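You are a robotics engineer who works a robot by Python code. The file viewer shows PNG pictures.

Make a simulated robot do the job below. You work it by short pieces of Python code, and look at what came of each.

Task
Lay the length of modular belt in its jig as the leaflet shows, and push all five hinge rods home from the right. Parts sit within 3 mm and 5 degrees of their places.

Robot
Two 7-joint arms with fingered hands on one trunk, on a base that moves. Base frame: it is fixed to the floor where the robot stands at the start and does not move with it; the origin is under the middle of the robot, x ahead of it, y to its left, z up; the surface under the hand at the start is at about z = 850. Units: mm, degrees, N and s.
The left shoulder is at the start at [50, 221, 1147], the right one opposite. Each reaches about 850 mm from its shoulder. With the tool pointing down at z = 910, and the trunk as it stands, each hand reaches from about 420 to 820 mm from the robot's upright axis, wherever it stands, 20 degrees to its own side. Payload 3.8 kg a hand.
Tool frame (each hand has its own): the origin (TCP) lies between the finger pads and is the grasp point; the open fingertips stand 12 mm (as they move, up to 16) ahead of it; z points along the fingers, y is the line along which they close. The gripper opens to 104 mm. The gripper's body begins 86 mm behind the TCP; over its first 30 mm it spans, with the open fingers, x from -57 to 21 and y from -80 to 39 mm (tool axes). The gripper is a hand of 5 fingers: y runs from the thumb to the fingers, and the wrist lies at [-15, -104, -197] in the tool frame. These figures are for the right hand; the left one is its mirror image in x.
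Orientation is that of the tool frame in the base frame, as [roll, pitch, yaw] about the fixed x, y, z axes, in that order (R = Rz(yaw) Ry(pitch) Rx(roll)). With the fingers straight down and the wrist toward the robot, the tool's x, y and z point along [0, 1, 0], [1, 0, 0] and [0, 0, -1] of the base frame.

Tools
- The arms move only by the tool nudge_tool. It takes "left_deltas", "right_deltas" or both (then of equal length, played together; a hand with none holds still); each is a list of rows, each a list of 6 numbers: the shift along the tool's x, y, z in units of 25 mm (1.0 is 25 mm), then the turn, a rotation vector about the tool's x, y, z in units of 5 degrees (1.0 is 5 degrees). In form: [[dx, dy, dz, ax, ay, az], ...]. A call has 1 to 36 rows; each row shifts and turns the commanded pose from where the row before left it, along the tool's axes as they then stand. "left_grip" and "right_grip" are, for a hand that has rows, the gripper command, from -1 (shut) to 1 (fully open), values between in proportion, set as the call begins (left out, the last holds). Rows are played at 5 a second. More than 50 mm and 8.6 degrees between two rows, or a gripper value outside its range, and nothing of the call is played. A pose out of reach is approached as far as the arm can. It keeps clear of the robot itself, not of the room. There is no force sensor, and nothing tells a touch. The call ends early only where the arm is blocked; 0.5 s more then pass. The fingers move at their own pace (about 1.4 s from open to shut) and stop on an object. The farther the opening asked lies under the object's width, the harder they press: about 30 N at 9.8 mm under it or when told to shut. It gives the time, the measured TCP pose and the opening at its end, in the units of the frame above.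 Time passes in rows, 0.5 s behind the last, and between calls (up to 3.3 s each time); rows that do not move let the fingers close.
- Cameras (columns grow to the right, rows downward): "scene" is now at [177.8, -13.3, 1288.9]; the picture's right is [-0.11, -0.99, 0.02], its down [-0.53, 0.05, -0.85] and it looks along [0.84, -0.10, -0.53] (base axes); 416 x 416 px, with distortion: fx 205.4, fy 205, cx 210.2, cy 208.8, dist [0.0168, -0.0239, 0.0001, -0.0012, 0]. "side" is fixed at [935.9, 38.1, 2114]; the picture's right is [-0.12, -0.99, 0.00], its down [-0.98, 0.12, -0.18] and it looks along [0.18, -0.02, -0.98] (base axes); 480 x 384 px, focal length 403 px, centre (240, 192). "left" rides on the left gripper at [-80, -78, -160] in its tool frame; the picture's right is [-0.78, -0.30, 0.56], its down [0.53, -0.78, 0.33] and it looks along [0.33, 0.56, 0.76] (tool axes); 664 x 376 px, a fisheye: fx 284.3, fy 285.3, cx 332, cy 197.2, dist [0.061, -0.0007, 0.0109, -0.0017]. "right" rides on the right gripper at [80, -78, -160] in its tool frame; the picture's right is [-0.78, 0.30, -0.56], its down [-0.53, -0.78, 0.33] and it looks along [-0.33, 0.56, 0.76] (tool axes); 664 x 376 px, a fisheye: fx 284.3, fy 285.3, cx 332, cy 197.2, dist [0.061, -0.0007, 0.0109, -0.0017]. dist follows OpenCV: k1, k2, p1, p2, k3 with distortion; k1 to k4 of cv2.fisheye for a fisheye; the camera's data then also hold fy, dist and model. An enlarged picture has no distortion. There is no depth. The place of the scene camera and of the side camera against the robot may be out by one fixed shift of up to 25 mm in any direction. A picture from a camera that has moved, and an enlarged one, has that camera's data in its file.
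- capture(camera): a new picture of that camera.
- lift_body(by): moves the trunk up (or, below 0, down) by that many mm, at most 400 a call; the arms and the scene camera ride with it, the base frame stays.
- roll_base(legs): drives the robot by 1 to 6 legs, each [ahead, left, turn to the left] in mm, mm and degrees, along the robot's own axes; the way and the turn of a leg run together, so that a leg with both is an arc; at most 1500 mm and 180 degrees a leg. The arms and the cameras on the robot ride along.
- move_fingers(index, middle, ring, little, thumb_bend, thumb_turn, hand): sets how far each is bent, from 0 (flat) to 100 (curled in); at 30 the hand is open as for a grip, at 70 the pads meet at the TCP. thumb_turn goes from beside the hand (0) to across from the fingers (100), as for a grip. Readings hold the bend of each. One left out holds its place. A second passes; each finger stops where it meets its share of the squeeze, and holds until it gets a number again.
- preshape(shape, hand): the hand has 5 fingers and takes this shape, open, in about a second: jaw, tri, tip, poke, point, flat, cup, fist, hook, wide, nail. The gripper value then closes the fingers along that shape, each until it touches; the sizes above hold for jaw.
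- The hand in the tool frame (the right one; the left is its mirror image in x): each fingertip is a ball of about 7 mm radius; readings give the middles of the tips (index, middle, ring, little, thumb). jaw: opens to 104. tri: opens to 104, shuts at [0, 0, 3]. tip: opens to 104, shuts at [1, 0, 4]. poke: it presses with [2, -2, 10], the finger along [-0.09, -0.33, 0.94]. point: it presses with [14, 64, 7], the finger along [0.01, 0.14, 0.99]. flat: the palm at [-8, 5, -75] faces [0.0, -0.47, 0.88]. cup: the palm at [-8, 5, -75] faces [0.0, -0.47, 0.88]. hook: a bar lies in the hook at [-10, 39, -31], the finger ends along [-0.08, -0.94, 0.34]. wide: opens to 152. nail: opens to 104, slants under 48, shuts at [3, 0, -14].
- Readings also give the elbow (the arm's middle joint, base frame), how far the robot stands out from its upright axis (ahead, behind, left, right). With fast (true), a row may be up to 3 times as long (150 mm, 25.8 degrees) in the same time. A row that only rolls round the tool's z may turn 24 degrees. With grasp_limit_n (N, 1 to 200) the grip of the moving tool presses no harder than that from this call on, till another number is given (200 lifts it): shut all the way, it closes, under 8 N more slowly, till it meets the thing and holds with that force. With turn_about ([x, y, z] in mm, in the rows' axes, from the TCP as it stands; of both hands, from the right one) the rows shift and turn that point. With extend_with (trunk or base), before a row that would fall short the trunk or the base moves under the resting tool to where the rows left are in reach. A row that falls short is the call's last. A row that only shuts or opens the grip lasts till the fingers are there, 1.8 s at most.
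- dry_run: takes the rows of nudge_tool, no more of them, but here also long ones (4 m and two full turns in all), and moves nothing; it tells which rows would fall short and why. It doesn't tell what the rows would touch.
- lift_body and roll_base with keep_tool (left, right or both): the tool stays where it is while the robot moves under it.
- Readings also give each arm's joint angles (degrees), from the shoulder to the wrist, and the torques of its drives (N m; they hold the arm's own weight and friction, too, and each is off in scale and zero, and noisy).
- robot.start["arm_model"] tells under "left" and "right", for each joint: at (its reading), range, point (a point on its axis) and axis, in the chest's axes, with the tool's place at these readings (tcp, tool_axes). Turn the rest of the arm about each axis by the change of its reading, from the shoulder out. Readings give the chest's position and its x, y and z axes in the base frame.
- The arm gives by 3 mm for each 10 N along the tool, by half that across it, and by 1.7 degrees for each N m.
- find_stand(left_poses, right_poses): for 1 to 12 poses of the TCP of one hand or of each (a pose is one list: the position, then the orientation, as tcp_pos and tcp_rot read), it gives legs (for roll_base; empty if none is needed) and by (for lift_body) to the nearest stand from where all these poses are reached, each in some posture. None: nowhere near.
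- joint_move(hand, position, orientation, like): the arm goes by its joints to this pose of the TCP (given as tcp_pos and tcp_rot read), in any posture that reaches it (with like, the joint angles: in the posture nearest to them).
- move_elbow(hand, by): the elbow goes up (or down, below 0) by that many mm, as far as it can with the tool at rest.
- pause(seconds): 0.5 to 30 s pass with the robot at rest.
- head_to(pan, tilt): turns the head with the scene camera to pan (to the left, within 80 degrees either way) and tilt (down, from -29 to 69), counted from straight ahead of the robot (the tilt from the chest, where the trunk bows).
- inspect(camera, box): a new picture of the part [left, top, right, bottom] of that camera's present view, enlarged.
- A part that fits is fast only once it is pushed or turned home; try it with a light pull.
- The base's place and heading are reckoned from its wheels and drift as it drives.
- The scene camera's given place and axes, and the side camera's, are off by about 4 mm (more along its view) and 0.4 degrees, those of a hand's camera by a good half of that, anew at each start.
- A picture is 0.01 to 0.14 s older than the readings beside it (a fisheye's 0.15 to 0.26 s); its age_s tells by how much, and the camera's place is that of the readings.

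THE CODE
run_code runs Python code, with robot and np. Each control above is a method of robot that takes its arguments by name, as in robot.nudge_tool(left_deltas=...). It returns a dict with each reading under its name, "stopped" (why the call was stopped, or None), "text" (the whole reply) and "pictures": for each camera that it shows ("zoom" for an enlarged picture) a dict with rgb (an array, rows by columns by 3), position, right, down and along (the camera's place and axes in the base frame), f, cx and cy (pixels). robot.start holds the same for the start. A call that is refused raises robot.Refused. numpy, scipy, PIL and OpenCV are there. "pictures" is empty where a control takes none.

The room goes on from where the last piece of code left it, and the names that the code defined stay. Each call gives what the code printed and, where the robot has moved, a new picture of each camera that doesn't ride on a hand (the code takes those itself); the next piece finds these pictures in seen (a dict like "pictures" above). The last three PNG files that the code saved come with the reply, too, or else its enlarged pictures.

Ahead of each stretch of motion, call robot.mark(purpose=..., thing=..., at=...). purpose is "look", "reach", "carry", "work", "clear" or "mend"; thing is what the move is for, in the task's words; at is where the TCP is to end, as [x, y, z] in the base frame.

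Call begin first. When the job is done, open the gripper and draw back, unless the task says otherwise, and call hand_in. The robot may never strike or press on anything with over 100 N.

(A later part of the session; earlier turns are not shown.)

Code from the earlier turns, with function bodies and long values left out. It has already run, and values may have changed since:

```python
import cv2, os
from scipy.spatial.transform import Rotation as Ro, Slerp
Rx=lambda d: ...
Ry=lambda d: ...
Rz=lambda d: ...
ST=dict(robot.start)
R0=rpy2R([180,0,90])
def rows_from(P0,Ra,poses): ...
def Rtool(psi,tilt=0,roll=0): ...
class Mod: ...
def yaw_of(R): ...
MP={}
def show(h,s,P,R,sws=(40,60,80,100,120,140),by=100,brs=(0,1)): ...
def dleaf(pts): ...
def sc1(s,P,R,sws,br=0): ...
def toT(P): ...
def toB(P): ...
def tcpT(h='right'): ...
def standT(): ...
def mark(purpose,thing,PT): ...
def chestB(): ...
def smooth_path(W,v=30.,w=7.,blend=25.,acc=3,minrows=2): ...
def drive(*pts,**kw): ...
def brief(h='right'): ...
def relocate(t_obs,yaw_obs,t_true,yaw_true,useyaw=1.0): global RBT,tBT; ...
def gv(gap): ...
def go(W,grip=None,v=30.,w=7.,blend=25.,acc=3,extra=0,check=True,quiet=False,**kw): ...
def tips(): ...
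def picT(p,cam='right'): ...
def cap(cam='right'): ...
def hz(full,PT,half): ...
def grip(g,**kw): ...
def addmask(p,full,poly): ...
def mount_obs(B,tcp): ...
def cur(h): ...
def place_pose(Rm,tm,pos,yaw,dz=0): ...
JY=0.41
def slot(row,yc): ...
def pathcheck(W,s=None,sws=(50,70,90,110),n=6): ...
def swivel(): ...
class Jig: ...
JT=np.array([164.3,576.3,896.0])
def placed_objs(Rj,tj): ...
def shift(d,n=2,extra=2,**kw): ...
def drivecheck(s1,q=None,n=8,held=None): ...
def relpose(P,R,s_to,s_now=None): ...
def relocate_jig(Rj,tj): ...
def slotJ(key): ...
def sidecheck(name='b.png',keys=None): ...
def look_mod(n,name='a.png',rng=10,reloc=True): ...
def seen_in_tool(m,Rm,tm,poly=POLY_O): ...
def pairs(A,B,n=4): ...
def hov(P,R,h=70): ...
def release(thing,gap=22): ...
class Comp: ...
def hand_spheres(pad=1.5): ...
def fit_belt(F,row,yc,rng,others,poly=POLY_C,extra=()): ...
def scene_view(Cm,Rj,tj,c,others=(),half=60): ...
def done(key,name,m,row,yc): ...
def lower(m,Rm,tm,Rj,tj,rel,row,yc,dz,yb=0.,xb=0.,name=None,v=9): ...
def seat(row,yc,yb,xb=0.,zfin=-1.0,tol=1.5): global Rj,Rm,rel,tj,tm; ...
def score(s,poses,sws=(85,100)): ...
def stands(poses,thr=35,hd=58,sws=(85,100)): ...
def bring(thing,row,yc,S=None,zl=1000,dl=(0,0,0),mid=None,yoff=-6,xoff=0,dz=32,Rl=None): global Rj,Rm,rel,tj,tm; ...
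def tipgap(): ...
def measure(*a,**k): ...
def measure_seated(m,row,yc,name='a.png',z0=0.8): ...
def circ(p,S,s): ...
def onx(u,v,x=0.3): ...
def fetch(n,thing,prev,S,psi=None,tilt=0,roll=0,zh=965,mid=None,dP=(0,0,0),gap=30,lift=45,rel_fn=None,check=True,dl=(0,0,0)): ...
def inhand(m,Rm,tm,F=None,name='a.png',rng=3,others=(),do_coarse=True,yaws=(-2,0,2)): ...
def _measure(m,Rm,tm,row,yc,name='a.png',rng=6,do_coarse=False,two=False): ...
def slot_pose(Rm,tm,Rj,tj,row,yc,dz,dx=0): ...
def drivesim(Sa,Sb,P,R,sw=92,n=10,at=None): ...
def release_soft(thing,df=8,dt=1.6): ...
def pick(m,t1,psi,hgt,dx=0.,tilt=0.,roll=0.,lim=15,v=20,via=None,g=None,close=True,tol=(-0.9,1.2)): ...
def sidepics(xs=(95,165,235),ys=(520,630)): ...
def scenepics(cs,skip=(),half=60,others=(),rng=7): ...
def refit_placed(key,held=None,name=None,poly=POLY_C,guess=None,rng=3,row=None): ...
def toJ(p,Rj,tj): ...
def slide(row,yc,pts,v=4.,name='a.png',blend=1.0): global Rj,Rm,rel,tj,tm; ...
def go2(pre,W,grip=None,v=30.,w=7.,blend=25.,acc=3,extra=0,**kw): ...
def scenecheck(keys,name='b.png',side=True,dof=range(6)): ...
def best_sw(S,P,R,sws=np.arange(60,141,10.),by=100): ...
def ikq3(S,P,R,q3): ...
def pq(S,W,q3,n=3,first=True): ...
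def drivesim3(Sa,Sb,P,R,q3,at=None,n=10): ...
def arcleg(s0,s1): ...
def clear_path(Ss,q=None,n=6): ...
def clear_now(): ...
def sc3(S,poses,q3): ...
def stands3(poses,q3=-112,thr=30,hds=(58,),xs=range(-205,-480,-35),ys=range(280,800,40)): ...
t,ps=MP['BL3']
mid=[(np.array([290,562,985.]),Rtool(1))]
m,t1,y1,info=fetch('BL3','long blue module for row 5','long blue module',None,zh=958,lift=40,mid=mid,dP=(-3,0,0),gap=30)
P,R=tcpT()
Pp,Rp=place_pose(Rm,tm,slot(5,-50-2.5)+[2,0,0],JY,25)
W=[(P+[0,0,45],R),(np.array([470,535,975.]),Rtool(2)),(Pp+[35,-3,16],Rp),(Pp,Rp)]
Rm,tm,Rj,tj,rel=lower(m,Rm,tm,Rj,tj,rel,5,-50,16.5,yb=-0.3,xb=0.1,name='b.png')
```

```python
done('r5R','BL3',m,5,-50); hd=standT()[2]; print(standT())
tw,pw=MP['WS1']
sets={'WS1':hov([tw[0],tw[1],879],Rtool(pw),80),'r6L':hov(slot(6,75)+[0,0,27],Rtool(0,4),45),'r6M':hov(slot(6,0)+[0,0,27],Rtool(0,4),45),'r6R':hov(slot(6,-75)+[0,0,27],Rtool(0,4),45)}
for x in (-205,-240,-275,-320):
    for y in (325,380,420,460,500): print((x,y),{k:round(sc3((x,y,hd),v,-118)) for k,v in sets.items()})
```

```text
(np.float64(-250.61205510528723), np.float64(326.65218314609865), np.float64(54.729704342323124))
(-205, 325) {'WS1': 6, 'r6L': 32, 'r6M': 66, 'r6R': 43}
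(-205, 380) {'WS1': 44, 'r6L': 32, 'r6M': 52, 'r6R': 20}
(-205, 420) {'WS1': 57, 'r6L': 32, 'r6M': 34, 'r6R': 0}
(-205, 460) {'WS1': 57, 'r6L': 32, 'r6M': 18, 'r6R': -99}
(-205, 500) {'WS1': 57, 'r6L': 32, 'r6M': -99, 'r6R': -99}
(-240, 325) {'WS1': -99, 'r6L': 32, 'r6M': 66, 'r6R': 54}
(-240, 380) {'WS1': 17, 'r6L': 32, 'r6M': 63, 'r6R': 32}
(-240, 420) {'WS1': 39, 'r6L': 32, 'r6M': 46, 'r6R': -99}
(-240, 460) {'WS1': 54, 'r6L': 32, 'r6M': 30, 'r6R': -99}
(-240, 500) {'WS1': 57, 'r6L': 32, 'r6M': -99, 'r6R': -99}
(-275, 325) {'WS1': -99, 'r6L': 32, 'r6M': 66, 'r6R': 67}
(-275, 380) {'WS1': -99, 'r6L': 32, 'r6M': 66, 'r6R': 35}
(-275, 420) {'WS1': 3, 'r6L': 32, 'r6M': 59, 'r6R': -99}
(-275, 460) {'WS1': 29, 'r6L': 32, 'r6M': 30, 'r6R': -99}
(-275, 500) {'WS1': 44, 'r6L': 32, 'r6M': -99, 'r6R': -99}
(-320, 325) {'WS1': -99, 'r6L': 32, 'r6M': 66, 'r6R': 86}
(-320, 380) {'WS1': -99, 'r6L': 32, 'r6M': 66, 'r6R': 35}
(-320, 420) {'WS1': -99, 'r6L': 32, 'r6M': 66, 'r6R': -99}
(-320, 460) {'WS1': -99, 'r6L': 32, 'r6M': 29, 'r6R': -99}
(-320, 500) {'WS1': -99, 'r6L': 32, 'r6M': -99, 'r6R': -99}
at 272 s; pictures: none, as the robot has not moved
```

```python
S1=(-228,440,hd); P,R=tcpT()
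Ph,Rh=relpose([tw[0]-1,tw[1]-3,950],Rtool(pw,1),S1)
pq(standT(),[(P,R),(P+[0,0,38],R),(np.array([305,550,980.]),Rtool(35)),(Ph,Rh)],-120,n=2)
m,t1,y1,info=fetch('WS1','short white module for row 6','long blue module',S1,tilt=1,zh=950,lift=38,mid=[([305,550,980],Rtool(35))],dP=(-1,-3,0),gap=28)
clear_now()
```

```text
[222. 528. 938.]   -2 [ 100.   55. -120.  121.   49.  -90.  129.] sw 105 jm 23 leaf 127 wall 316 E [ 237.  243. 1263.]
   [222. 528. 957.]   -2 [ 104.   56. -120.  122.   51.  -92.  128.] sw 105 jm 22 leaf 135 wall 316 E [ 237.  238. 1273.]
   [222. 528. 976.]   -2 [ 107.   57. -120.  123.   54.  -93.  127.] sw 105 jm 21 leaf 142 wall 316 E [ 237.  234. 1282.]
   [263. 539. 978.]   16 [ 106.   66. -119.  121.   47.  -78.  102.] sw 102 jm 23 leaf 137 wall 317 E [ 236.  188. 1272.]
   [305. 550. 980.]   35 [ 107.   71. -119.  114.   51.  -60.   76.] sw 101 jm 28 leaf 129 wall 266 E [ 232.  161. 1268.]
   [356. 575. 965.]   60 [ 104.   68. -119.   96.   73.  -39.   33.] sw 104 jm 28 leaf 126 wall 208 E [ 235.  176. 1265.]
   [406. 600. 950.]   84 [  99.   56. -119.   66.  125.  -38.  -36.] sw 111 jm 28 leaf 143 wall 157 E [ 238.  239. 1258.]
gap 22.4 [[8.1, 17.8, 3.5], [-7.9, 18.2, 4.4]] [0.0, -19.8, 2.8] [61.0, 61.0, 96.0, 97.0, 61.0, 100.0] t 273.9
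t 277.6 tcpT [407.1 597.8 951.6] ypr [84.4  1.1 -0.1] gap 27.6 q [91.9, 58.0, -107.2, 66.4, 116.2, -41.4, -33.0] elbT [ 237.  232. 1241.]
r1L dx -0.48 dy -0.11 yaw -0.14 0.68
r1R dx -0.39 dy -0.59 yaw 0.06 0.7
r2L dx -0.39 dy 0.57 yaw 0.29 0.61
r2M dx -0.44 dy -0.12 yaw 0.23 0.65
r2R dx -0.44 dy 0.31 yaw 0.06 0.59
r3R dx -0.20 dy 0.27 yaw -0.20 0.67
r3L dx 0.23 dy 1.12 yaw -0.22 0.56
r4L dx -0.18 dy 0.31 yaw -0.26 0.79
r4M dx -0.44 dy -0.07 yaw -0.13 0.77
r4R dx -0.15 dy -0.62 yaw -0.31 0.76
r5L dx 0.04 dy 1.31 yaw -0.28 0.69
r5R dx -0.25 dy 0.51 yaw -0.05 0.7
drive clearance (leaflet, wall): [(143, 145), (138, 143), (126, 140), (112, 137), (99, 134), (87, 131), (74, 128), (63, 126), (52, 123)]
drive [[106.0, 47.0, 0.0]] -> [-226.8  440.2   54.8] t 279.1
t 279.7 tcpT [427.2 710.8 952.2] ypr [84.3  1.2 -0.2] gap 27.6 q [92.0, 58.0, -107.2, 66.5, 116.1, -41.3, -32.8] elbT [ 259.  345. 1241.]
WS1 offset [-2.54 -0.3   0.44] yaw 0.07 {'n': 238, 'used': 238, 'med': 0.09, 'inl': 0.95}
now: leaflet 51 (pt 20) wall 134 swivel 104
at 280 s; pictures: scene, side, b.png, a.png
```

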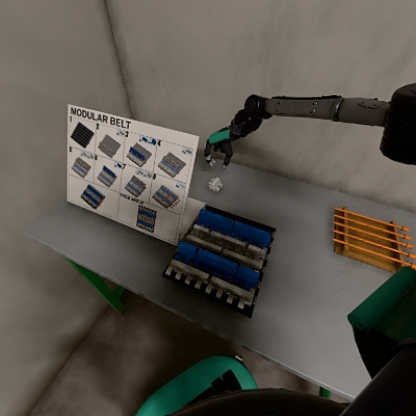

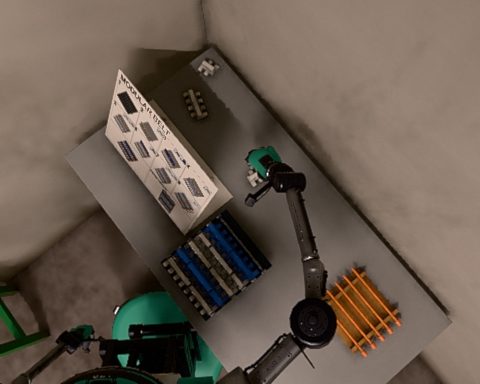

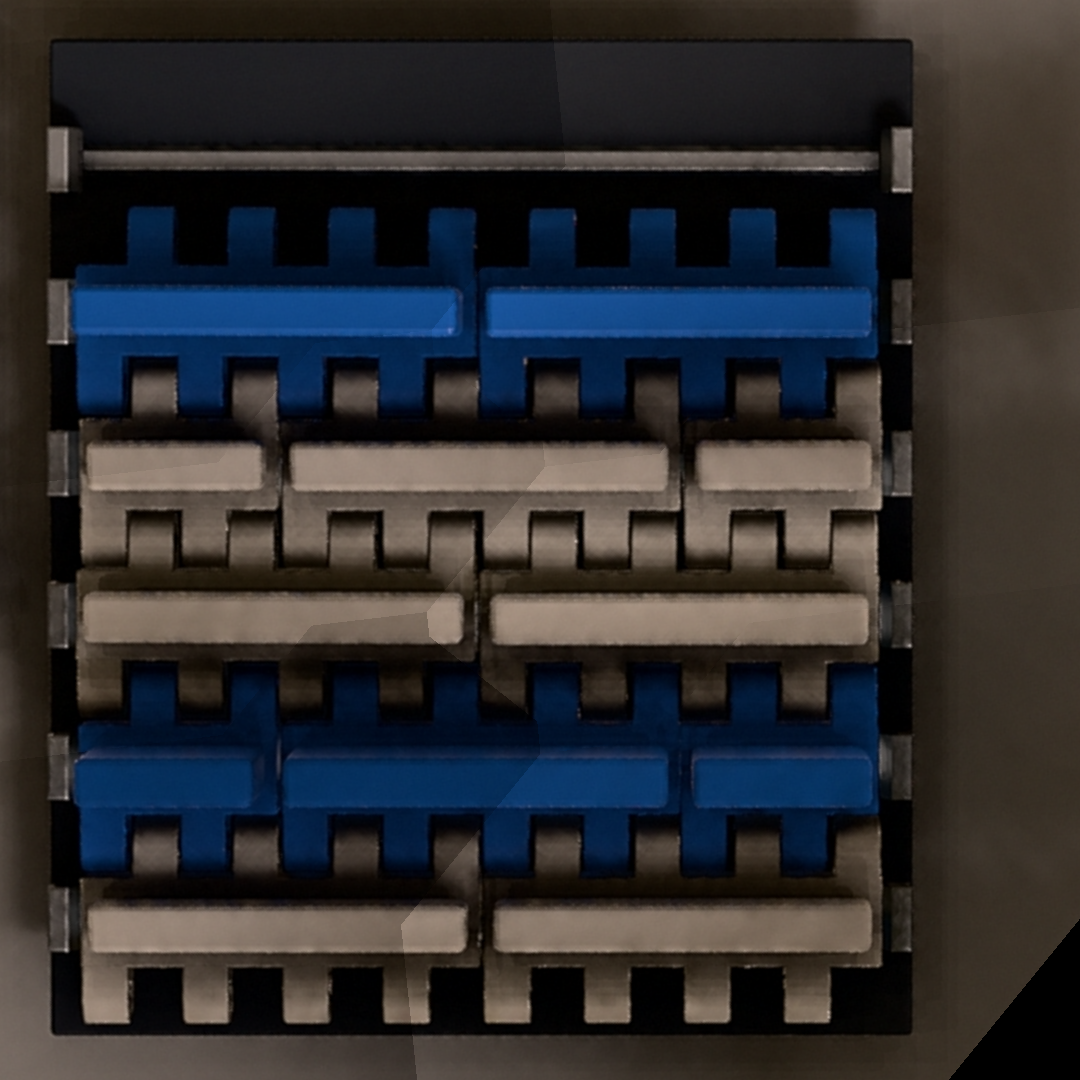

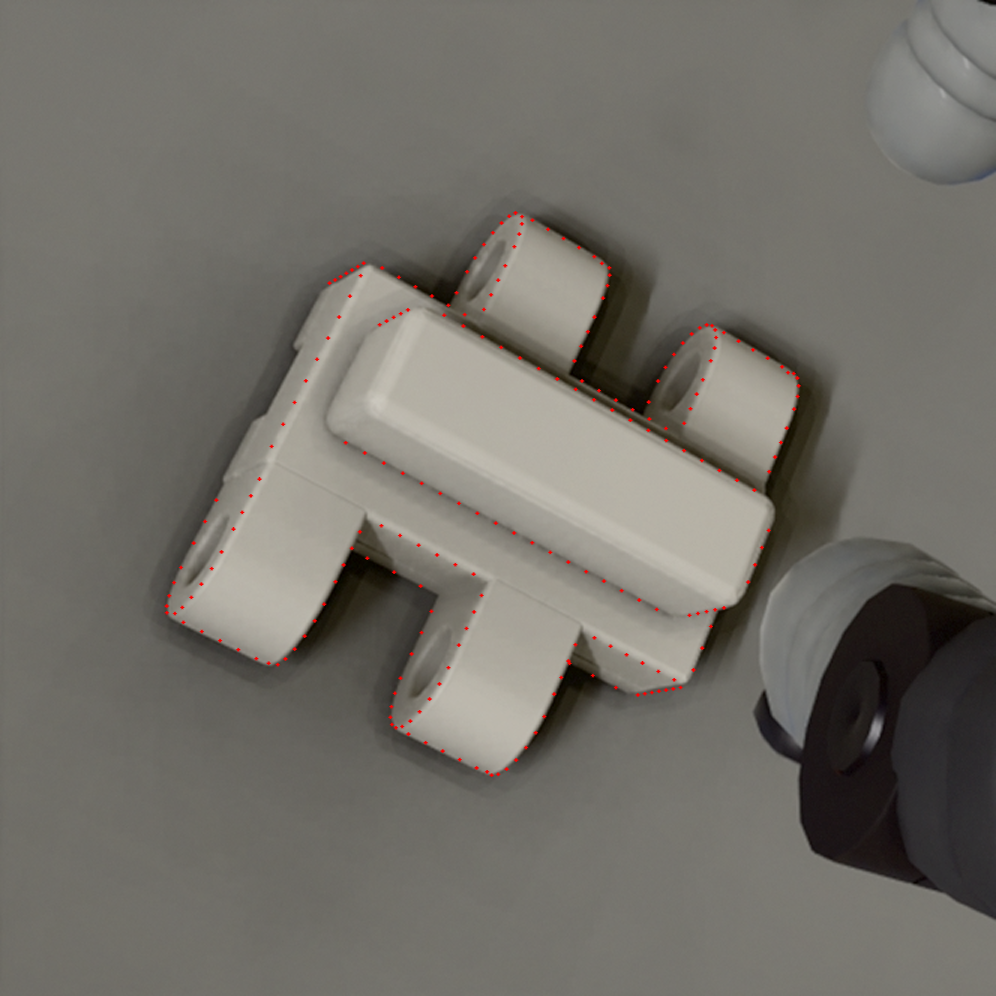

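```python
Rm,tm=pick(m,t1,y1,26.8,tilt=1.5,v=18,tol=(-0.8,1.0))
Rm,tm,p=inhand(m,Rm,tm,name=None)
e=Ro.from_matrix(R0@Rm).as_euler('ZYX',degrees=True); Rm=R0.T@Rz(e[0]+0.8)@Ry(1.5)@Rx(e[2])
RH=[]; PB=5.5; P,R=tcpT(); Pp,Rp=slot_pose(Rm,tm,Rz(JY),JT,6,75-2,27,3)
W=[(P+[0,0,45],R),(np.array([412,668,960.]),Rtool(76,2)),(np.array([345,612,968.]),Rtool(45,3)),(np.array([288,622,965.]),Rtool(16,4)),(Pp+[4,-4,6],Rp),(Pp,Rp)]
pq(standT(),W,-107,n=2)
```

```text
t 281.5 tcpT [430.3 717.2 878.7] ypr [84.2  1.3 -0.1] gap 27.6 q [80.6, 52.4, -102.9, 57.6, 120.1, -36.4, -40.4] elbT [ 257.  372. 1206.]
grasp error (across, along, up) [-1.5 -0.3 -0.3] kinematic -0.8 yaw -0.1 {'n': 147, 'used': 145, 'med': 0.087, 'inl': 0.98}
t 282.2 tcpT [430.9 717.3 879.1] ypr [84.2  1.3 -0.1] gap 27.6 q [80.7, 52.2, -102.9, 57.3, 120.0, -36.5, -40.3] elbT [ 259.  372. 1205.]
gap 5.2 [[9.0, 6.9, 4.0], [-8.4, 10.2, 3.9]] [-1.2, -13.9, 2.9] [68.0, 68.0, 96.0, 97.0, 67.0, 100.0] t 283.5
in hand: t [-0.14 -2.   29.36] rot(world-ish ypr) [ 4.56 -1.12 -0.43] {'n': 159, 'used': 150, 'med': 0.096, 'inl': 0.87}
   [431. 717. 924.]   84 [  88.   56. -107.   64.  118.  -39.  -35.] sw 105 jm 40 leaf 52 wall 132 E [ 263.  357. 1230.]
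   [421. 693. 942.]   80 [  92.   63. -108.   75.  108.  -38.  -22.] sw 103 jm 39 leaf 56 wall 141 E [ 264.  320. 1241.]
   [412. 668. 960.]   76 [  93.   70. -106.   84.   98.  -40.  -11.] sw 100 jm 41 leaf 69 wall 150 E [ 261.  285. 1246.]
   [378. 640. 964.]   60 [  96.   78. -108.  101.   73.  -43.   25.] sw 98 jm 39 leaf 67 wall 183 E [ 251.  245. 1249.]
   [345. 612. 968.]   45 [  95.   84. -107.  115.   57.  -54.   53.] sw 96 jm 29 leaf 77 wall 219 E [ 241.  218. 1247.]
   [316. 617. 966.]   30 [  95.   80. -107.  120.   49.  -66.   76.] sw 96 jm 24 leaf 66 wall 252 E [ 248.  237. 1247.]
   [288. 622. 965.]   16 [  93.   74. -106.  123.   48.  -78.   96.] sw 96 jm 21 leaf 61 wall 287 E [ 257.  267. 1246.]
   [279. 634. 962.]    6 [  94.   67. -107.  120.   50.  -85.  108.] sw 97 jm 24 leaf 46 wall 290 E [ 263.  299. 1247.]
   [270. 646. 958.]   -5 [  94.   61. -107.  116.   54.  -91.  120.] sw 98 jm 24 leaf 32 wall 288 E [ 265.  332. 1248.]
   [268. 648. 955.]   -5 [  93.   60. -107.  116.   54.  -91.  120.] sw 98 jm 24 leaf 30 wall 288 E [ 265.  335. 1246.]
   [266. 650. 952.]   -5 [  93.   60. -107.  116.   54.  -91.  121.] sw 98 jm 24 leaf 28 wall 288 E [ 265.  338. 1245.]
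at 284 s; pictures: scene, side, 1847_zoom.png, 1853_zoom.png
```

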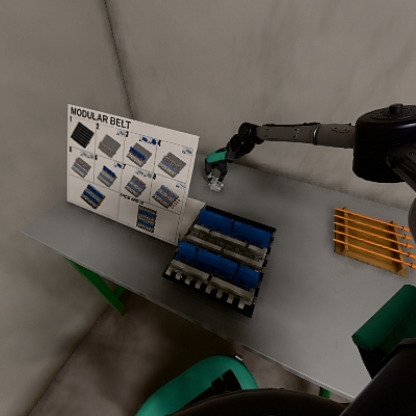

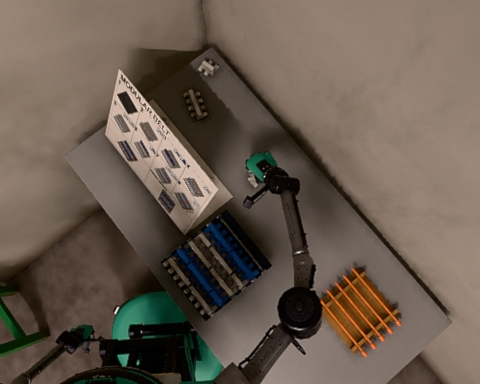

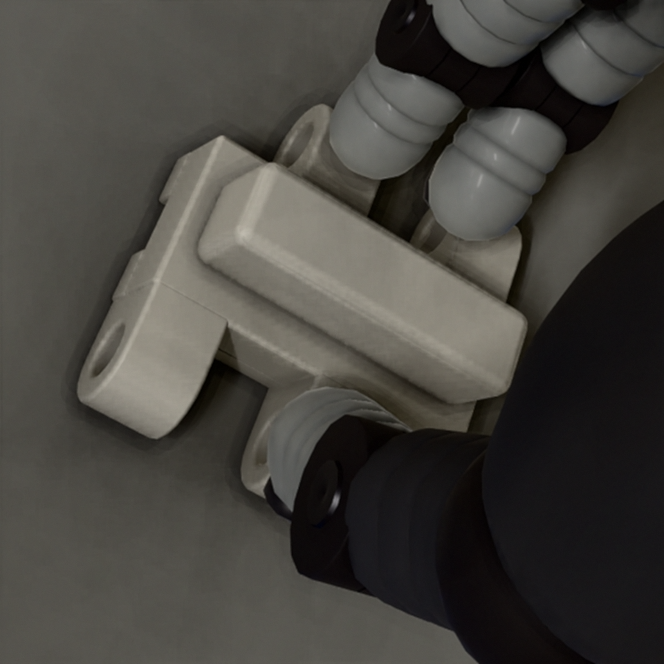

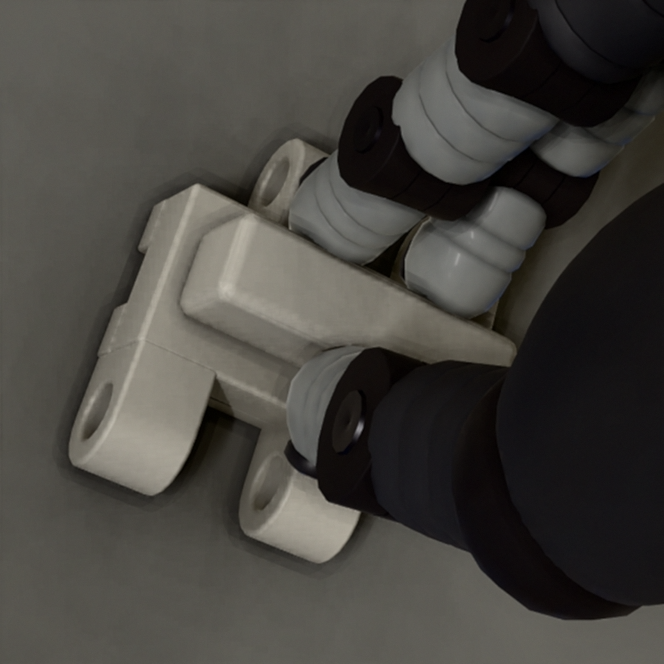

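```python
W=[(P+[0,0,45],R),(np.array([412,672,960.]),Rtool(76,2)),(np.array([348,630,966.]),Rtool(52,3)),(np.array([292,628,964.]),Rtool(20,4)),(Pp+[4,-4,6],Rp),(Pp,Rp)]
pq(standT(),W[1:5],-107,n=2)
mark('carry','short white module for row 6',slot_pose(Rm,tm,Rz(JY),JT,6,75,0,0)[0])
go(W,v=30,w=7.5,blend=16,extra=3); clear_now()
Rm,tm,Rj,tj,rel=measure(m,Rm,tm,6,75,rng=6,do_coarse=True,two=True)
```

```text
[412. 672. 960.]   76 [  93.   69. -106.   84.   98.  -40.  -11.] sw 100 jm 41 leaf 65 wall 150 E [ 261.  289. 1246.]
   [380. 651. 963.]   64 [  94.   76. -106.   99.   77.  -42.   19.] sw 98 jm 41 leaf 62 wall 182 E [ 254.  255. 1247.]
   [348. 630. 966.]   52 [  97.   81. -109.  111.   62.  -49.   45.] sw 97 jm 33 leaf 71 wall 215 E [ 246.  232. 1249.]
   [320. 629. 965.]   36 [  93.   79. -105.  118.   51.  -62.   70.] sw 96 jm 26 leaf 63 wall 247 E [ 250.  242. 1246.]
   [292. 628. 964.]   20 [  93.   74. -105.  122.   48.  -76.   92.] sw 96 jm 22 leaf 56 wall 281 E [ 257.  266. 1246.]
   [281. 637. 961.]    8 [  94.   67. -107.  120.   50.  -84.  106.] sw 97 jm 24 leaf 44 wall 290 E [ 263.  299. 1247.]
   [270. 646. 958.]   -5 [  94.   61. -107.  116.   54.  -91.  120.] sw 98 jm 24 leaf 32 wall 288 E [ 265.  332. 1248.]
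t 287.9 tcpT [265.5 652.5 953.9] ypr [-4.6  4.1  0. ] gap 3.8 q [102.1, 57.6, -116.7, 115.4, 57.3, -87.5, 122.2] elbT [ 261.  344. 1266.]
now: leaflet 27 (pt 22) wall 291 swivel 104
in hand: t [ 0.4  -2.11 28.23] rot(world-ish ypr) [ 5.1  -1.03  2.5 ] {'n': 157, 'used': 152, 'med': 0.135, 'inl': 0.89}
  two views: moved [-0.41  0.31  1.66] 0.7 {'n': 238, 'used': 234, 'med': 0.15, 'inl': 0.82}
jig [1.51 3.28 0.72] [ 0.48  0.22 -0.13] {'n': 3300, 'used': 2917, 'med': 0.166, 'inl': 0.72} 
  module-slot [ 0.52 -1.88 31.34] ypr [0.13 3.97 1.48]
at 288 s; pictures: scene, side, a.png
```

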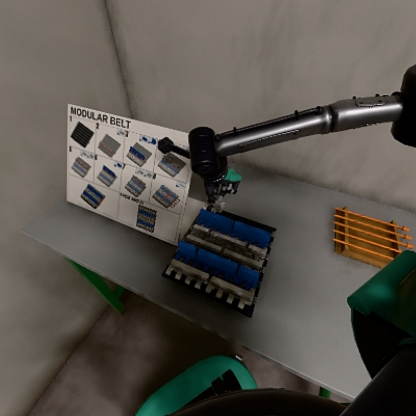

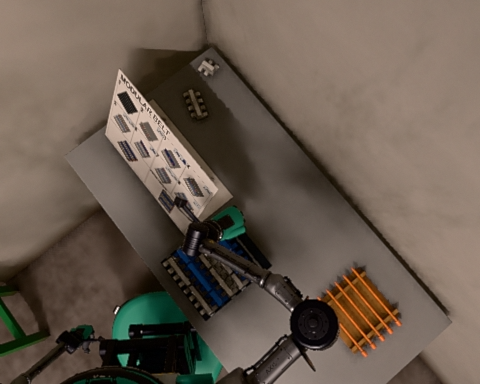

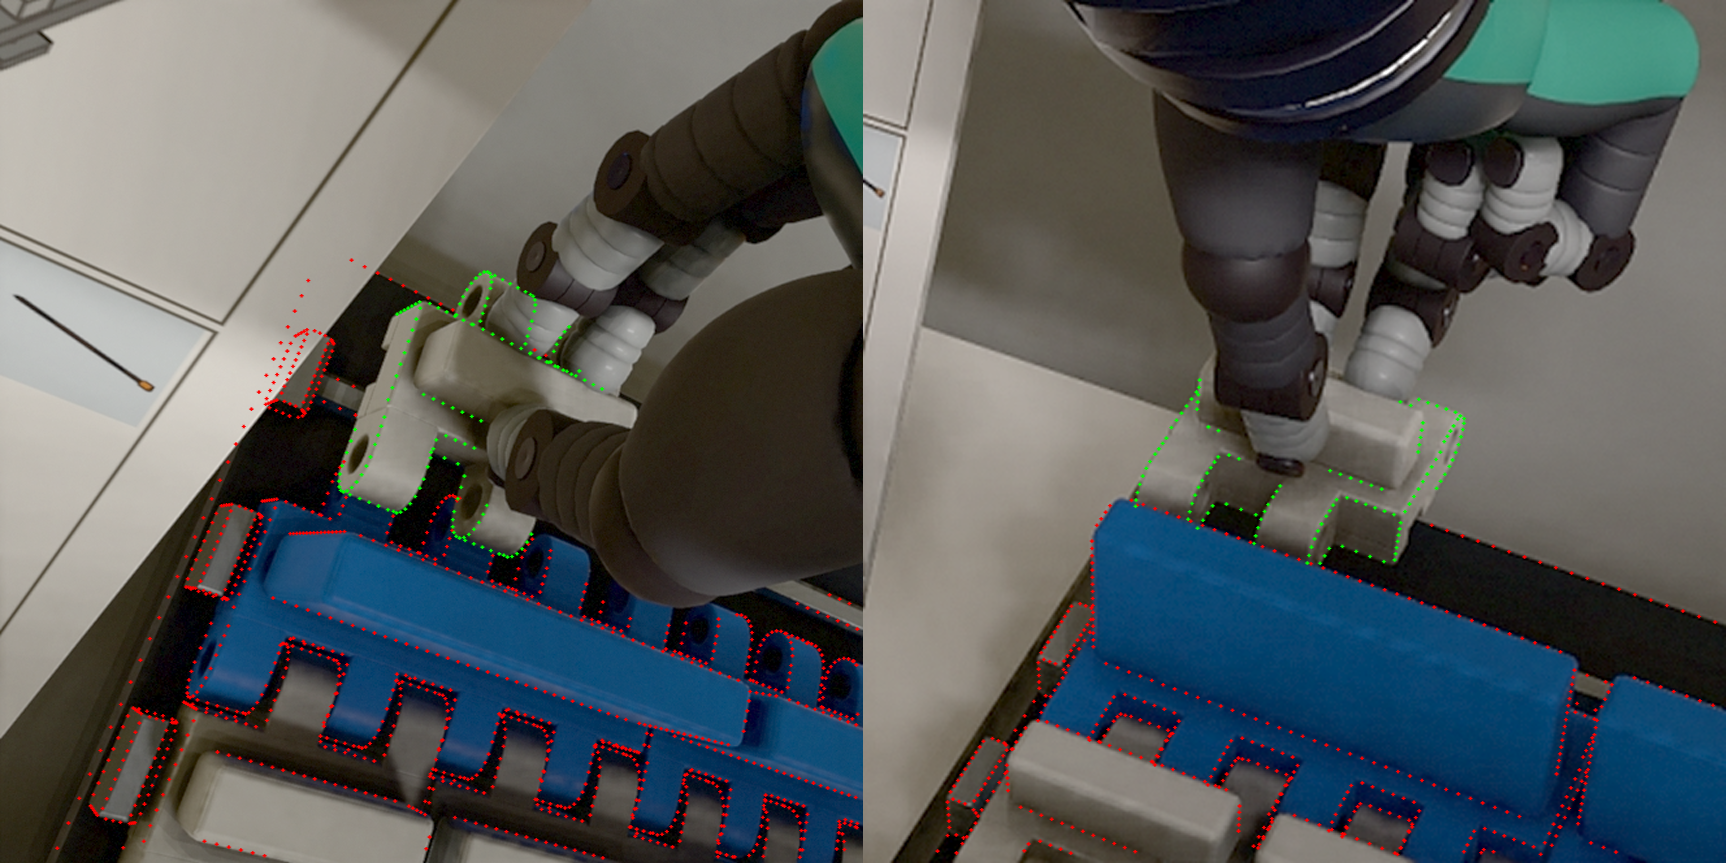

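```python
PB=4.0
Rm,tm,Rj,tj,rel=lower(m,Rm,tm,Rj,tj,rel,6,75,16.5,yb=0.9,xb=0.2,name='a.png'); clear_now()
```

```text
t 289.4 tcpT [264.6 652.9 939.3] ypr [-4.9  4.  -1.5] gap 3.8 q [100.2, 55.1, -116.8, 112.7, 57.5, -87.3, 122.5] elbT [ 258.  356. 1262.]
in hand: t [ 0.12 -1.88 28.7 ] rot(world-ish ypr) [ 5.23 -1.28  1.85] {'n': 159, 'used': 123, 'med': 0.129, 'inl': 0.7}
  two views: moved [-0.46  0.3   1.77] 0.72 {'n': 198, 'used': 163, 'med': 0.183, 'inl': 0.61}
jig [ 1.48 -0.73 -0.1 ] [ 0.39  0.2  -0.05] {'n': 3103, 'used': 2508, 'med': 0.189, 'inl': 0.6} 
  module-slot [-0.31  1.6  17.04] ypr [-0.46  4.23 -1.12]
now: leaflet 24 (pt 22) wall 293 swivel 104
at 289 s; pictures: scene, side, a.png
```

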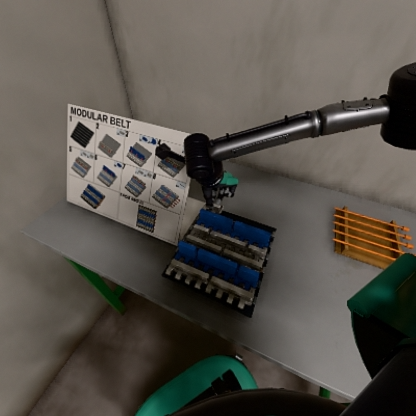

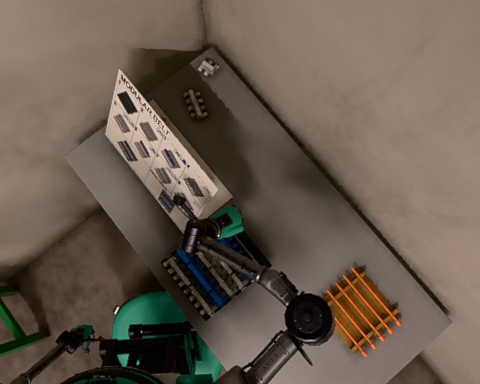

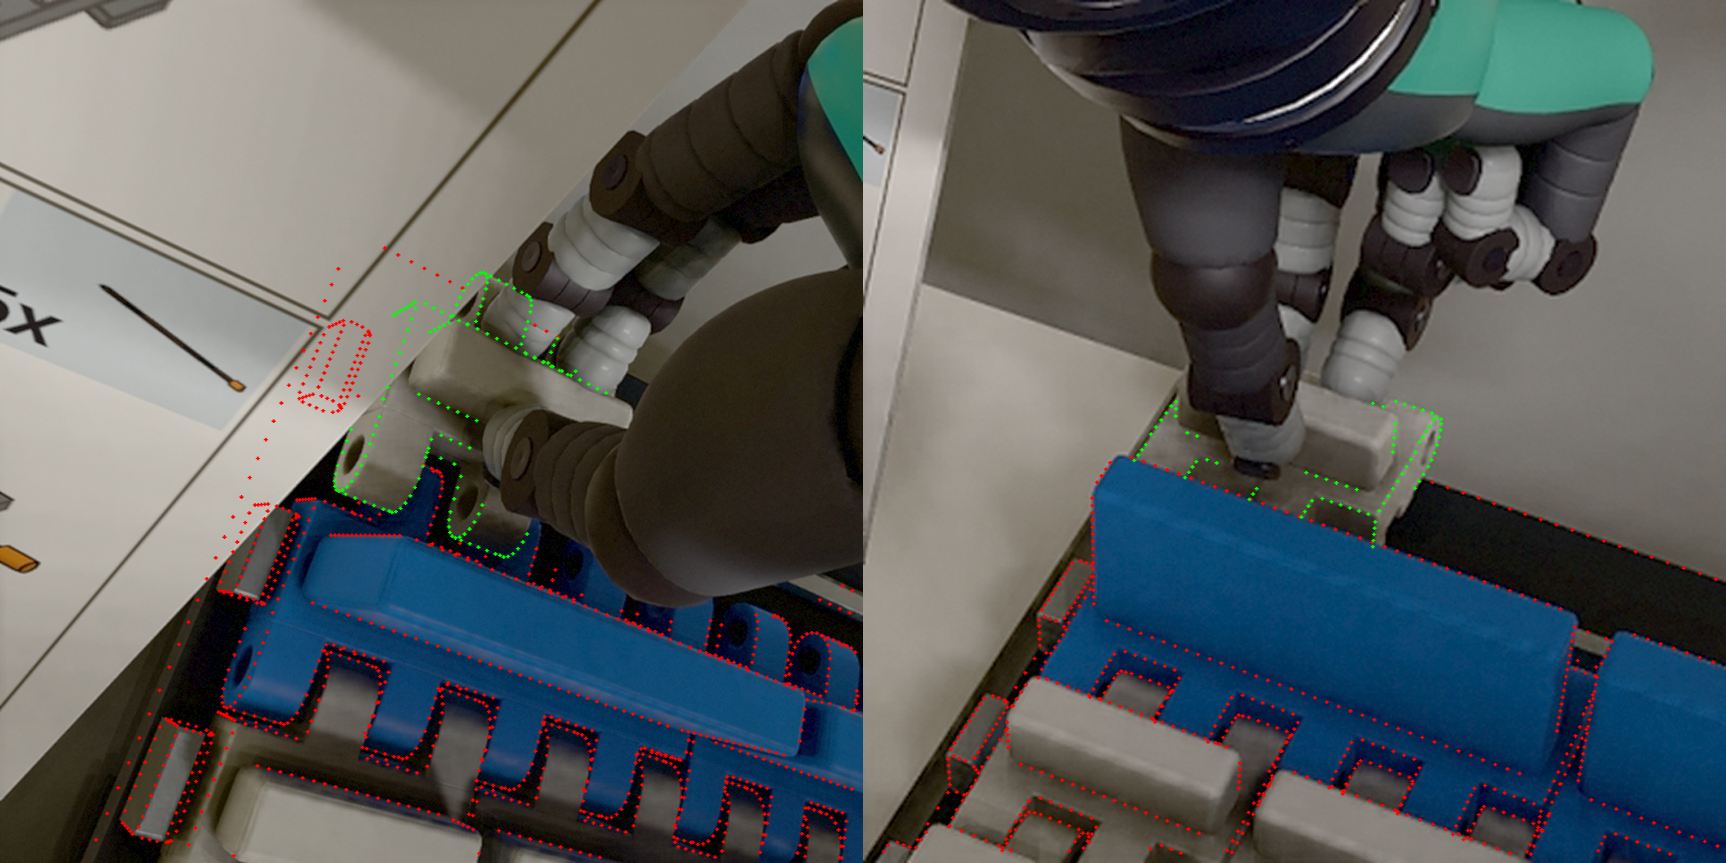

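```python
_addmask=addmask
def addmask(p,full,poly):
    p=_addmask(p,full,poly)
    if p is full: return p
    h,w=p['rgb'].shape[:2]; u,v=np.meshgrid(np.arange(0,w,4)+2.,np.arange(0,h,4)+2.)
    d=((u-p['cx'])/p['f'])[...,None]*p['right']+((v-p['cy'])/p['f'])[...,None]*p['down']+p['along']
    n=np.array([269.,0,-153.]); n/=np.linalg.norm(n); s=((np.array([135,0,850.])-p['position'])@n)/(d@n); X=p['position']+s[...,None]*d
    k=(s>0)&(X[...,1]>702)&(X[...,1]<1134)&(X[...,2]>850)&(X[...,2]<1122)
    p['mask']=p['mask']|(cv2.resize(k.astype(np.uint8),(w,h),interpolation=cv2.INTER_NEAREST)>0); return p
slide(6,75,[(0.1,1.0,15.5),(0.1,0.8,-0.6)],v=4.5,blend=0.5); clear_now(); print(ST['right_fingertips'])
```

```text
t 291.3 tcpT [260.  652.3 923.4] ypr [-4.9  3.8 -0.7] gap 4.3 q [98.1, 55.1, -117.4, 112.5, 55.0, -85.6, 124.1] elbT [ 257.  353. 1253.]
in hand: t [ 2.13 -2.45 26.08] rot(world-ish ypr) [ 3.85 -1.52  4.22] {'n': 28, 'used': 26, 'med': 0.054, 'inl': 0.82}
  two views: moved [-1.66 -0.54  1.72] 0.73 {'n': 61, 'used': 54, 'med': 0.186, 'inl': 0.61}
jig [-2.49  0.47 -0.41] [ 0.36 -0.14  0.08] {'n': 1971, 'used': 1892, 'med': 0.166, 'inl': 0.78} 
  module-slot [-2.27  1.6   3.29] ypr [-4.1   5.3   1.48]
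now: leaflet 26 (pt 22) wall 295 swivel 104
[[8.8, 6.6, 4.6], [-8.5, 9.1, 2.4], [-25.5, -4.7, -65.7], [-37.3, -5.9, -71.7], [-0.2, -13.3, 3.0]]
at 291 s; pictures: scene, side, a.png
```

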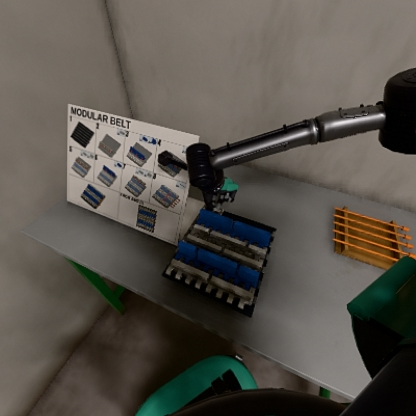

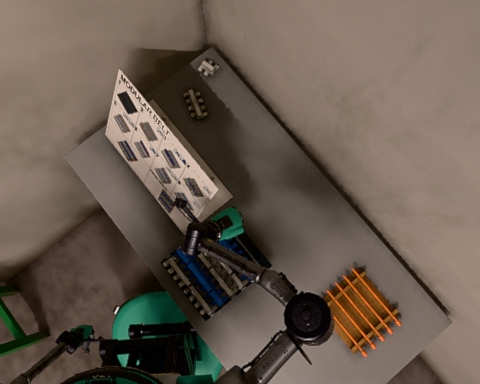

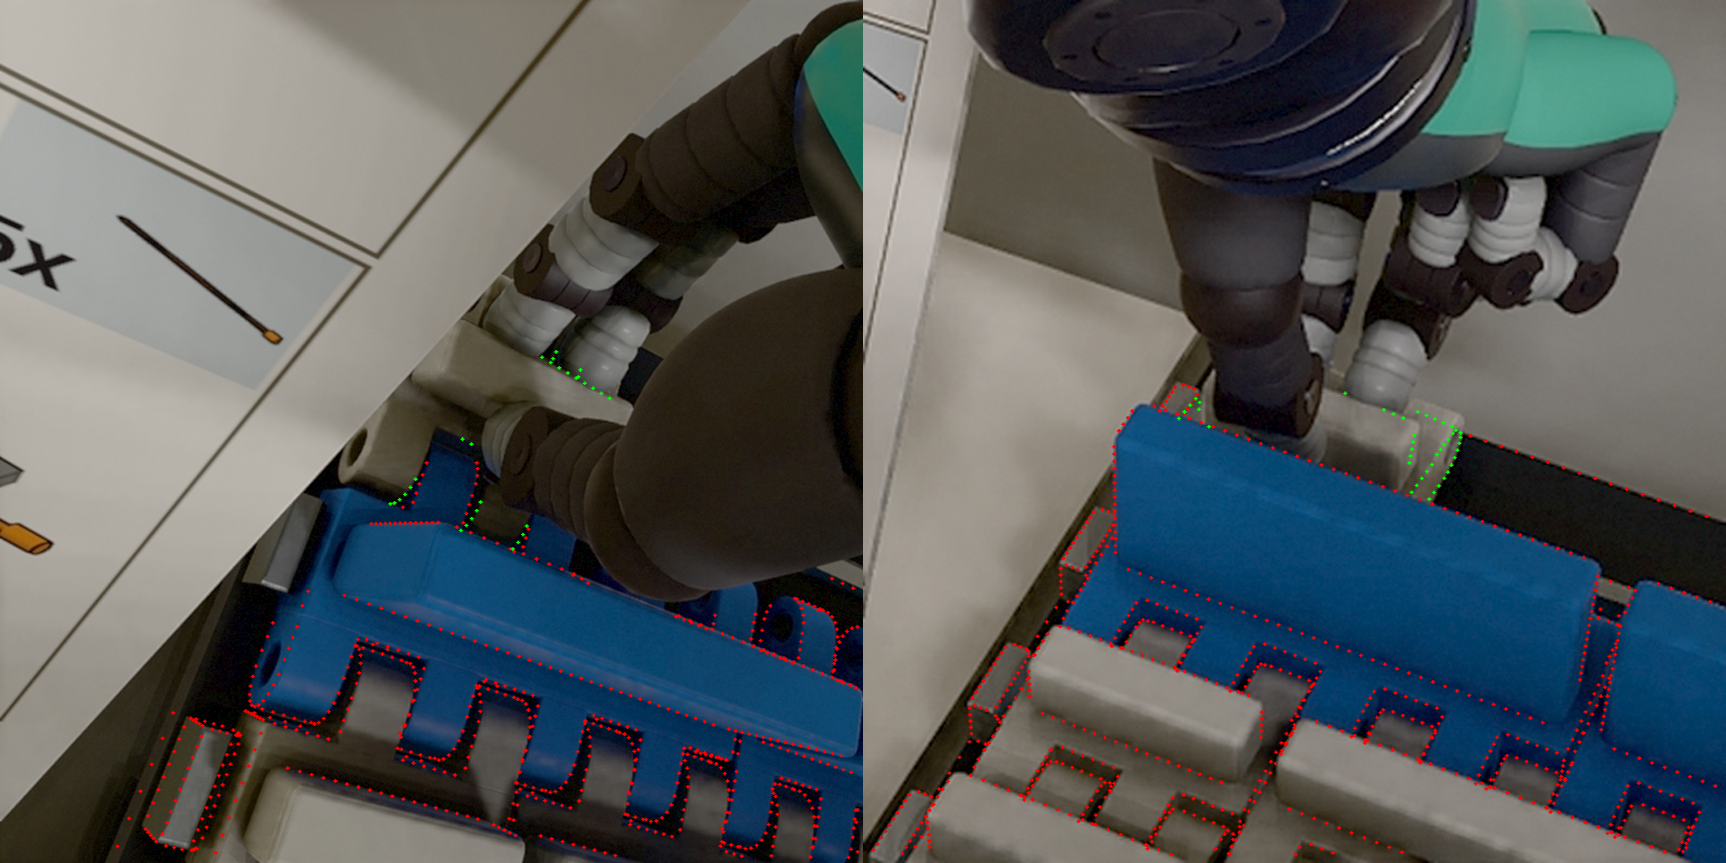

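```python
rel=np.array([0,0.5,0.6]); done('r6L','WS1',m,6,75); PB=0.
t,ps=MP['WL3']; psi=ps+180
for S in ((-200,810,70),(-200,850,70),(-200,800,75),(-200,830,75),(-200,780,80),(-200,810,80)):
    print(S); pq(S,[([t[0],t[1],1035],Rtool(psi)),([t[0],t[1],879],Rtool(psi))],-122,n=2)
```

```text
(-200, 810, 70)
   [ 428. 1024. 1035.]  162 [ 111.   73. -121.   58.  136.  -95. -111.] sw 102 jm 20 leaf 83 wall 55 E [ 309.  766. 1273.]
   [ 428. 1024.  957.]  162 [ 100.   70. -122.   54.  142.  -87. -119.] sw 112 jm 22 leaf 63 wall 55 E [ 309.  784. 1252.]
   [ 428. 1024.  879.]  162 [  85.   63. -122.   44.  150.  -83. -128.] sw 123 jm 14 leaf 28 wall 55 E [ 302.  816. 1218.]
(-200, 850, 70)
   [ 428. 1024. 1035.]  162 [ 116.   81. -121.   65.  131.  -97. -110.] sw 97 jm 18 leaf 76 wall 55 E [ 308.  766. 1265.]
   [ 428. 1024.  957.]  162 [ 102.   78. -122.   61.  137.  -88. -118.] sw 108 jm 25 leaf 63 wall 55 E [ 310.  783. 1252.]
   [ 428. 1024.  879.]  162 [  88.   71. -123.   53.  146.  -81. -128.] sw 121 jm 18 leaf 39 wall 55 E [ 309.  817. 1228.]
(-200, 800, 75)
   [ 428. 1024. 1035.]  162 [ 117.   81. -124.   61.  133.  -96. -109.] sw 98 jm 19 leaf 78 wall 55 E [ 313.  761. 1266.]
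   [ 428. 1024.  957.]  162 [ 101.   78. -122.   57.  139.  -87. -117.] sw 109 jm 25 leaf 62 wall 55 E [ 314.  778. 1250.]
   [ 428. 1024.  879.]  162 [  86.   71. -121.   48.  149.  -81. -127.] sw 122 jm 15 leaf 34 wall 55 E [ 309.  813. 1223.]
(-200, 830, 75)
   [ 428. 1024. 1035.]  162 [ 122.   88. -124.   66.  128.  -98. -108.] sw 93 jm 17 leaf 67 wall 55 E [ 312.  762. 1256.]
   [ 428. 1024.  957.]  162 [ 105.   84. -123.   63.  135.  -88. -117.] sw 106 jm 24 leaf 60 wall 55 E [ 313.  778. 1249.]
   [ 428. 1024.  879.]  162 [  88.   77. -123.   54.  147.  -80. -127.] sw 121 jm 17 leaf 42 wall 55 E [ 313.  814. 1230.]
(-200, 780, 80)
   [ 428. 1024. 1035.]  162 [ 116.   87. -118.   62.  129.  -97. -107.] sw 93 jm 18 leaf 67 wall 55 E [ 316.  758. 1255.]
   [ 428. 1024.  957.]  162 [ 102.   84. -121.   58.  137.  -87. -116.] sw 107 jm 26 leaf 59 wall 55 E [ 316.  775. 1247.]
   [ 428. 1024.  879.]  162 [  86.   76. -122.   49.  150.  -80. -127.] sw 123 jm 14 leaf 37 wall 55 E [ 311.  812. 1226.]
(-200, 810, 80)
   [ 428. 1024. 1035.]  162 [  -1.   75.   23.   67.  105. -111. -101.] sw 64 jm 4 leaf -3 wall 55 E [ 307.  770. 1185.]
   [ 428. 1024.  957.]  162 [ 159.   90. -175.   63.  134.  -88. -116.] sw 104 jm -28 leaf 57 wall 55 E [ 315.  775. 1245.]
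   [ 428. 1024.  879.]  162 [  88.   82. -122.   55.  147.  -80. -127.] sw 121 jm 17 leaf 43 wall 55 E [ 315.  812. 1231.]
at 291 s; pictures: none, as the robot has not moved
```

```python
SF=(-203,828,72.); Pf,Rf=np.array([t[0]+6,t[1]+0,1030.]),Rtool(psi); s0=standT(); P,R=tcpT()
Ph,Rh=relpose(Pf,Rf,SF); print(Ph,yaw_of(Rh@R0.T))
W=[(P+[2,0,12],R),(P+[3,-3,55],R),(np.array([290,615,995.]),Rtool(18)),(np.array([385,570,1015.]),Rtool(65)),(np.array([440,500,1025.]),Rtool(110)),(Ph,Rh)]
pq(s0,W,-118,n=2)
q=ikq3(SF,Pf,Rf,-118)['q']; Sm=(-226,690,s0[2]); clear_path([s0,Sm,SF],q=q); clear_path([s0,SF],q=q,n=12)
ps_=smooth_path([(P,R)]+W,38,8.3,18,2); rows=rows_from(P,R,ps_); print(len(rows)); print(robot.dry_run(right_deltas=rows[:36])['text'])
```

```text
[ 441.08  436.67 1030.  ] 144.84830613039824
   [264. 652. 935.]   -5 [ 100.   55. -118.  113.   56.  -86.  124.] sw 105 jm 29 leaf 25 wall 290 E [ 263.  356. 1264.]
   [265. 650. 957.]   -5 [ 104.   56. -119.  115.   59.  -88.  123.] sw 105 jm 27 leaf 26 wall 290 E [ 263.  350. 1275.]
   [265. 649. 978.]   -5 [ 106.   57. -117.  116.   60.  -90.  121.] sw 104 jm 25 leaf 29 wall 290 E [ 263.  343. 1281.]
   [278. 632. 987.]    7 [ 107.   66. -117.  122.   53.  -85.  109.] sw 101 jm 22 leaf 48 wall 291 E [ 262.  299. 1274.]
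   [290. 615. 995.]   18 [ 109.   76. -118.  127.   48.  -79.   96.] sw 98 jm 17 leaf 64 wall 289 E [ 253.  253. 1266.]
   [ 338.  592. 1005.]   41 [ 143.   89. -149.  122.   55.  -58.   57.] sw 93 jm -2 leaf 95 wall 231 E [ 227.  189. 1250.]
   [ 385.  570. 1015.]   65 [ -4.  65.  16. 109.  68. -68.   1.] sw 63 jm 35 leaf 132 wall 178 E [ 199.  189. 1135.]
   [ 412.  535. 1020.]   88 [ -3.  70.  17.  95.  92. -71. -35.] sw 66 jm 44 leaf 173 wall 151 E [ 208.  187. 1159.]
   [ 440.  500. 1025.]  110 [ 115.   87. -119.   76.  129.  -71.  -74.] sw 94 jm 28 leaf 215 wall 97 E [ 234.  202. 1256.]
   [ 441.  468. 1028.]  127 [ 112.   83. -118.   67.  132.  -84.  -94.] sw 96 jm 29 leaf 241 wall 71 E [ 241.  217. 1260.]
   [ 441.  437. 1030.]  145 [ 110.   80. -117.   60.  132.  -97. -111.] sw 98 jm 18 leaf 257 wall 52 E [ 247.  233. 1263.]
clearance (leaflet, wall) [(249, 55), (215, 55), (184, 55), (152, 55), (126, 55), (108, 56), (104, 56), (104, 56), (108, 47), (109, 42), (93, 40), (75, 41), (72, 45), (73, 52)]
clearance (leaflet, wall) [(249, 55), (213, 47), (180, 41), (149, 37), (127, 33), (118, 31), (118, 30), (116, 31), (113, 32), (89, 35), (75, 40), (73, 45), (73, 52)]
22
every row is in reach
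right fingertips at the last pose, as now bent (base frame): [[966.0, -202.0, 1024.0], [984.0, -201.0, 1025.0], [1001.0, -215.0, 1094.0], [1012.0, -218.0, 1099.0], [974.0, -222.0, 1025.0]]
at 291 s; pictures: scene, side
```

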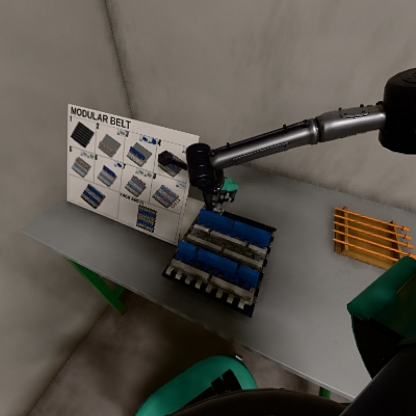

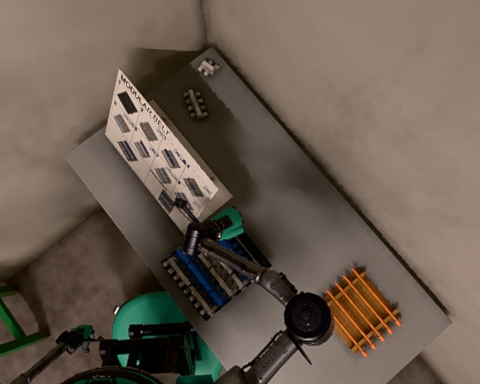

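```python
W=[(P+[2,0,12],R),(P+[3,-3,52],R),(np.array([295,638,990.]),Rtool(22)),(np.array([385,650,1005.]),Rtool(62)),(np.array([460,620,1018.]),Rtool(100)),(np.array([465,520,1026.]),Rtool(128)),(Ph,Rh)]
pq(s0,W[1:],-118,n=3)
```

```text
[265. 649. 975.]   -5 [ 106.   57. -117.  116.   60.  -89.  121.] sw 104 jm 26 leaf 28 wall 290 E [ 263.  344. 1280.]
   [275. 645. 980.]    4 [ 107.   62. -118.  119.   55.  -85.  113.] sw 103 jm 25 leaf 34 wall 290 E [ 263.  321. 1279.]
   [285. 642. 985.]   13 [ 107.   67. -118.  121.   51.  -81.  103.] sw 101 jm 23 leaf 40 wall 292 E [ 261.  295. 1273.]
   [295. 638. 990.]   22 [ 106.   72. -117.  123.   48.  -75.   93.] sw 99 jm 21 leaf 44 wall 282 E [ 257.  270. 1267.]
   [325. 642. 995.]   35 [ 108.   77. -117.  118.   51.  -63.   73.] sw 98 jm 26 leaf 51 wall 246 E [ 252.  248. 1264.]
   [ 355.  646. 1000.]   49 [ 111.   78. -119.  111.   61.  -51.   51.] sw 98 jm 28 leaf 62 wall 211 E [ 249.  239. 1265.]
   [ 385.  650. 1005.]   62 [ 109.   78. -117.  101.   78.  -44.   22.] sw 98 jm 30 leaf 79 wall 178 E [ 250.  243. 1265.]
   [ 410.  640. 1009.]   75 [ 111.   77. -119.   92.   99.  -42.   -9.] sw 99 jm 28 leaf 106 wall 153 E [ 251.  246. 1268.]
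   [ 435.  630. 1014.]   87 [ 110.   73. -119.   80.  120.  -47.  -39.] sw 101 jm 28 leaf 129 wall 129 E [ 255.  263. 1271.]
   [ 460.  620. 1018.]  100 [ 107.   67. -118.   65.  135.  -58.  -63.] sw 104 jm 29 leaf 153 wall 93 E [ 261.  293. 1273.]
   [ 462.  587. 1021.]  109 [ 107.   69. -119.   61.  139.  -66.  -76.] sw 104 jm 25 leaf 170 wall 77 E [ 260.  286. 1272.]
   [ 463.  553. 1023.]  119 [ 107.   69. -119.   57.  140.  -75.  -87.] sw 104 jm 24 leaf 190 wall 60 E [ 260.  283. 1271.]
   [ 465.  520. 1026.]  128 [ 106.   70. -118.   52.  140.  -84.  -98.] sw 104 jm 24 leaf 214 wall 46 E [ 260.  282. 1269.]
   [ 457.  492. 1027.]  134 [ 107.   73. -118.   55.  138.  -88. -102.] sw 102 jm 26 leaf 231 wall 47 E [ 256.  265. 1268.]
   [ 449.  464. 1029.]  139 [ 108.   76. -117.   57.  135.  -93. -107.] sw 100 jm 22 leaf 243 wall 49 E [ 252.  249. 1266.]
   [ 441.  437. 1030.]  145 [ 110.   80. -117.   60.  132.  -97. -111.] sw 98 jm 18 leaf 257 wall 52 E [ 247.  233. 1263.]
at 291 s; pictures: none, as the robot has not moved
```

```python
release('short white module',gap=16.5)
mark('reach','long white module for row 6',[t[0],t[1],880])
W[-2]=(np.array([458,520,1026.]),Rtool(128))
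go2([(0.2,0,2),(0.6,0,6),(1,0,12)],W[1:],v=38,w=8.3,blend=18,acc=2)
sidecheck(); scenecheck(['r6L','r5L'],name='a.png')
```

```text
gap 18.5 [[8.4, 18.2, 3.4], [-8.3, 14.9, 3.9]] [0.1, -16.9, 3.8] [61.0, 64.0, 96.0, 98.0, 62.0, 100.0] t 292.8
t 298.2 tcpT [ 443.   435.9 1028.4] ypr [145.   -0.3   0.1] gap 16.7 q [95.7, 79.0, -99.6, 57.1, 128.5, -99.1, -111.3] elbT [ 246.  240. 1254.]
r1L dx -0.42 dy -0.01 yaw -0.06 0.67
r1R dx -0.30 dy -0.61 yaw 0.08 0.72
r2L dx -0.38 dy 0.62 yaw 0.15 0.56
r2M dx -0.45 dy -0.15 yaw 0.24 0.64
r2R dx -0.31 dy 0.25 yaw 0.02 0.57
r3R dx -0.13 dy 0.27 yaw -0.14 0.65
r3L dx 0.35 dy 1.10 yaw -0.26 0.58
r4L dx -0.03 dy 0.38 yaw -0.45 0.77
r4M dx -0.29 dy -0.09 yaw -0.21 0.76
r4R dx -0.02 dy -0.62 yaw -0.38 0.74
r5L dx 0.04 dy 1.27 yaw 0.04 0.62
r5R dx -0.09 dy 0.50 yaw -0.13 0.62
r6L dx -0.59 dy 0.17 yaw -0.16 0.41
scene-jig [-11.5  -5.5   8.6] {'n': 5188, 'used': 4730, 'med': 0.194, 'inl': 0.7}
r6L [-0.3  -0.41  1.32] [-0.1 -1.9 -2.3] 0.39
r5L [-0.06  1.28  0.65] [0.1 0.2 0.2] 0.65
at 298 s; pictures: scene, side, b.png, a.png
```

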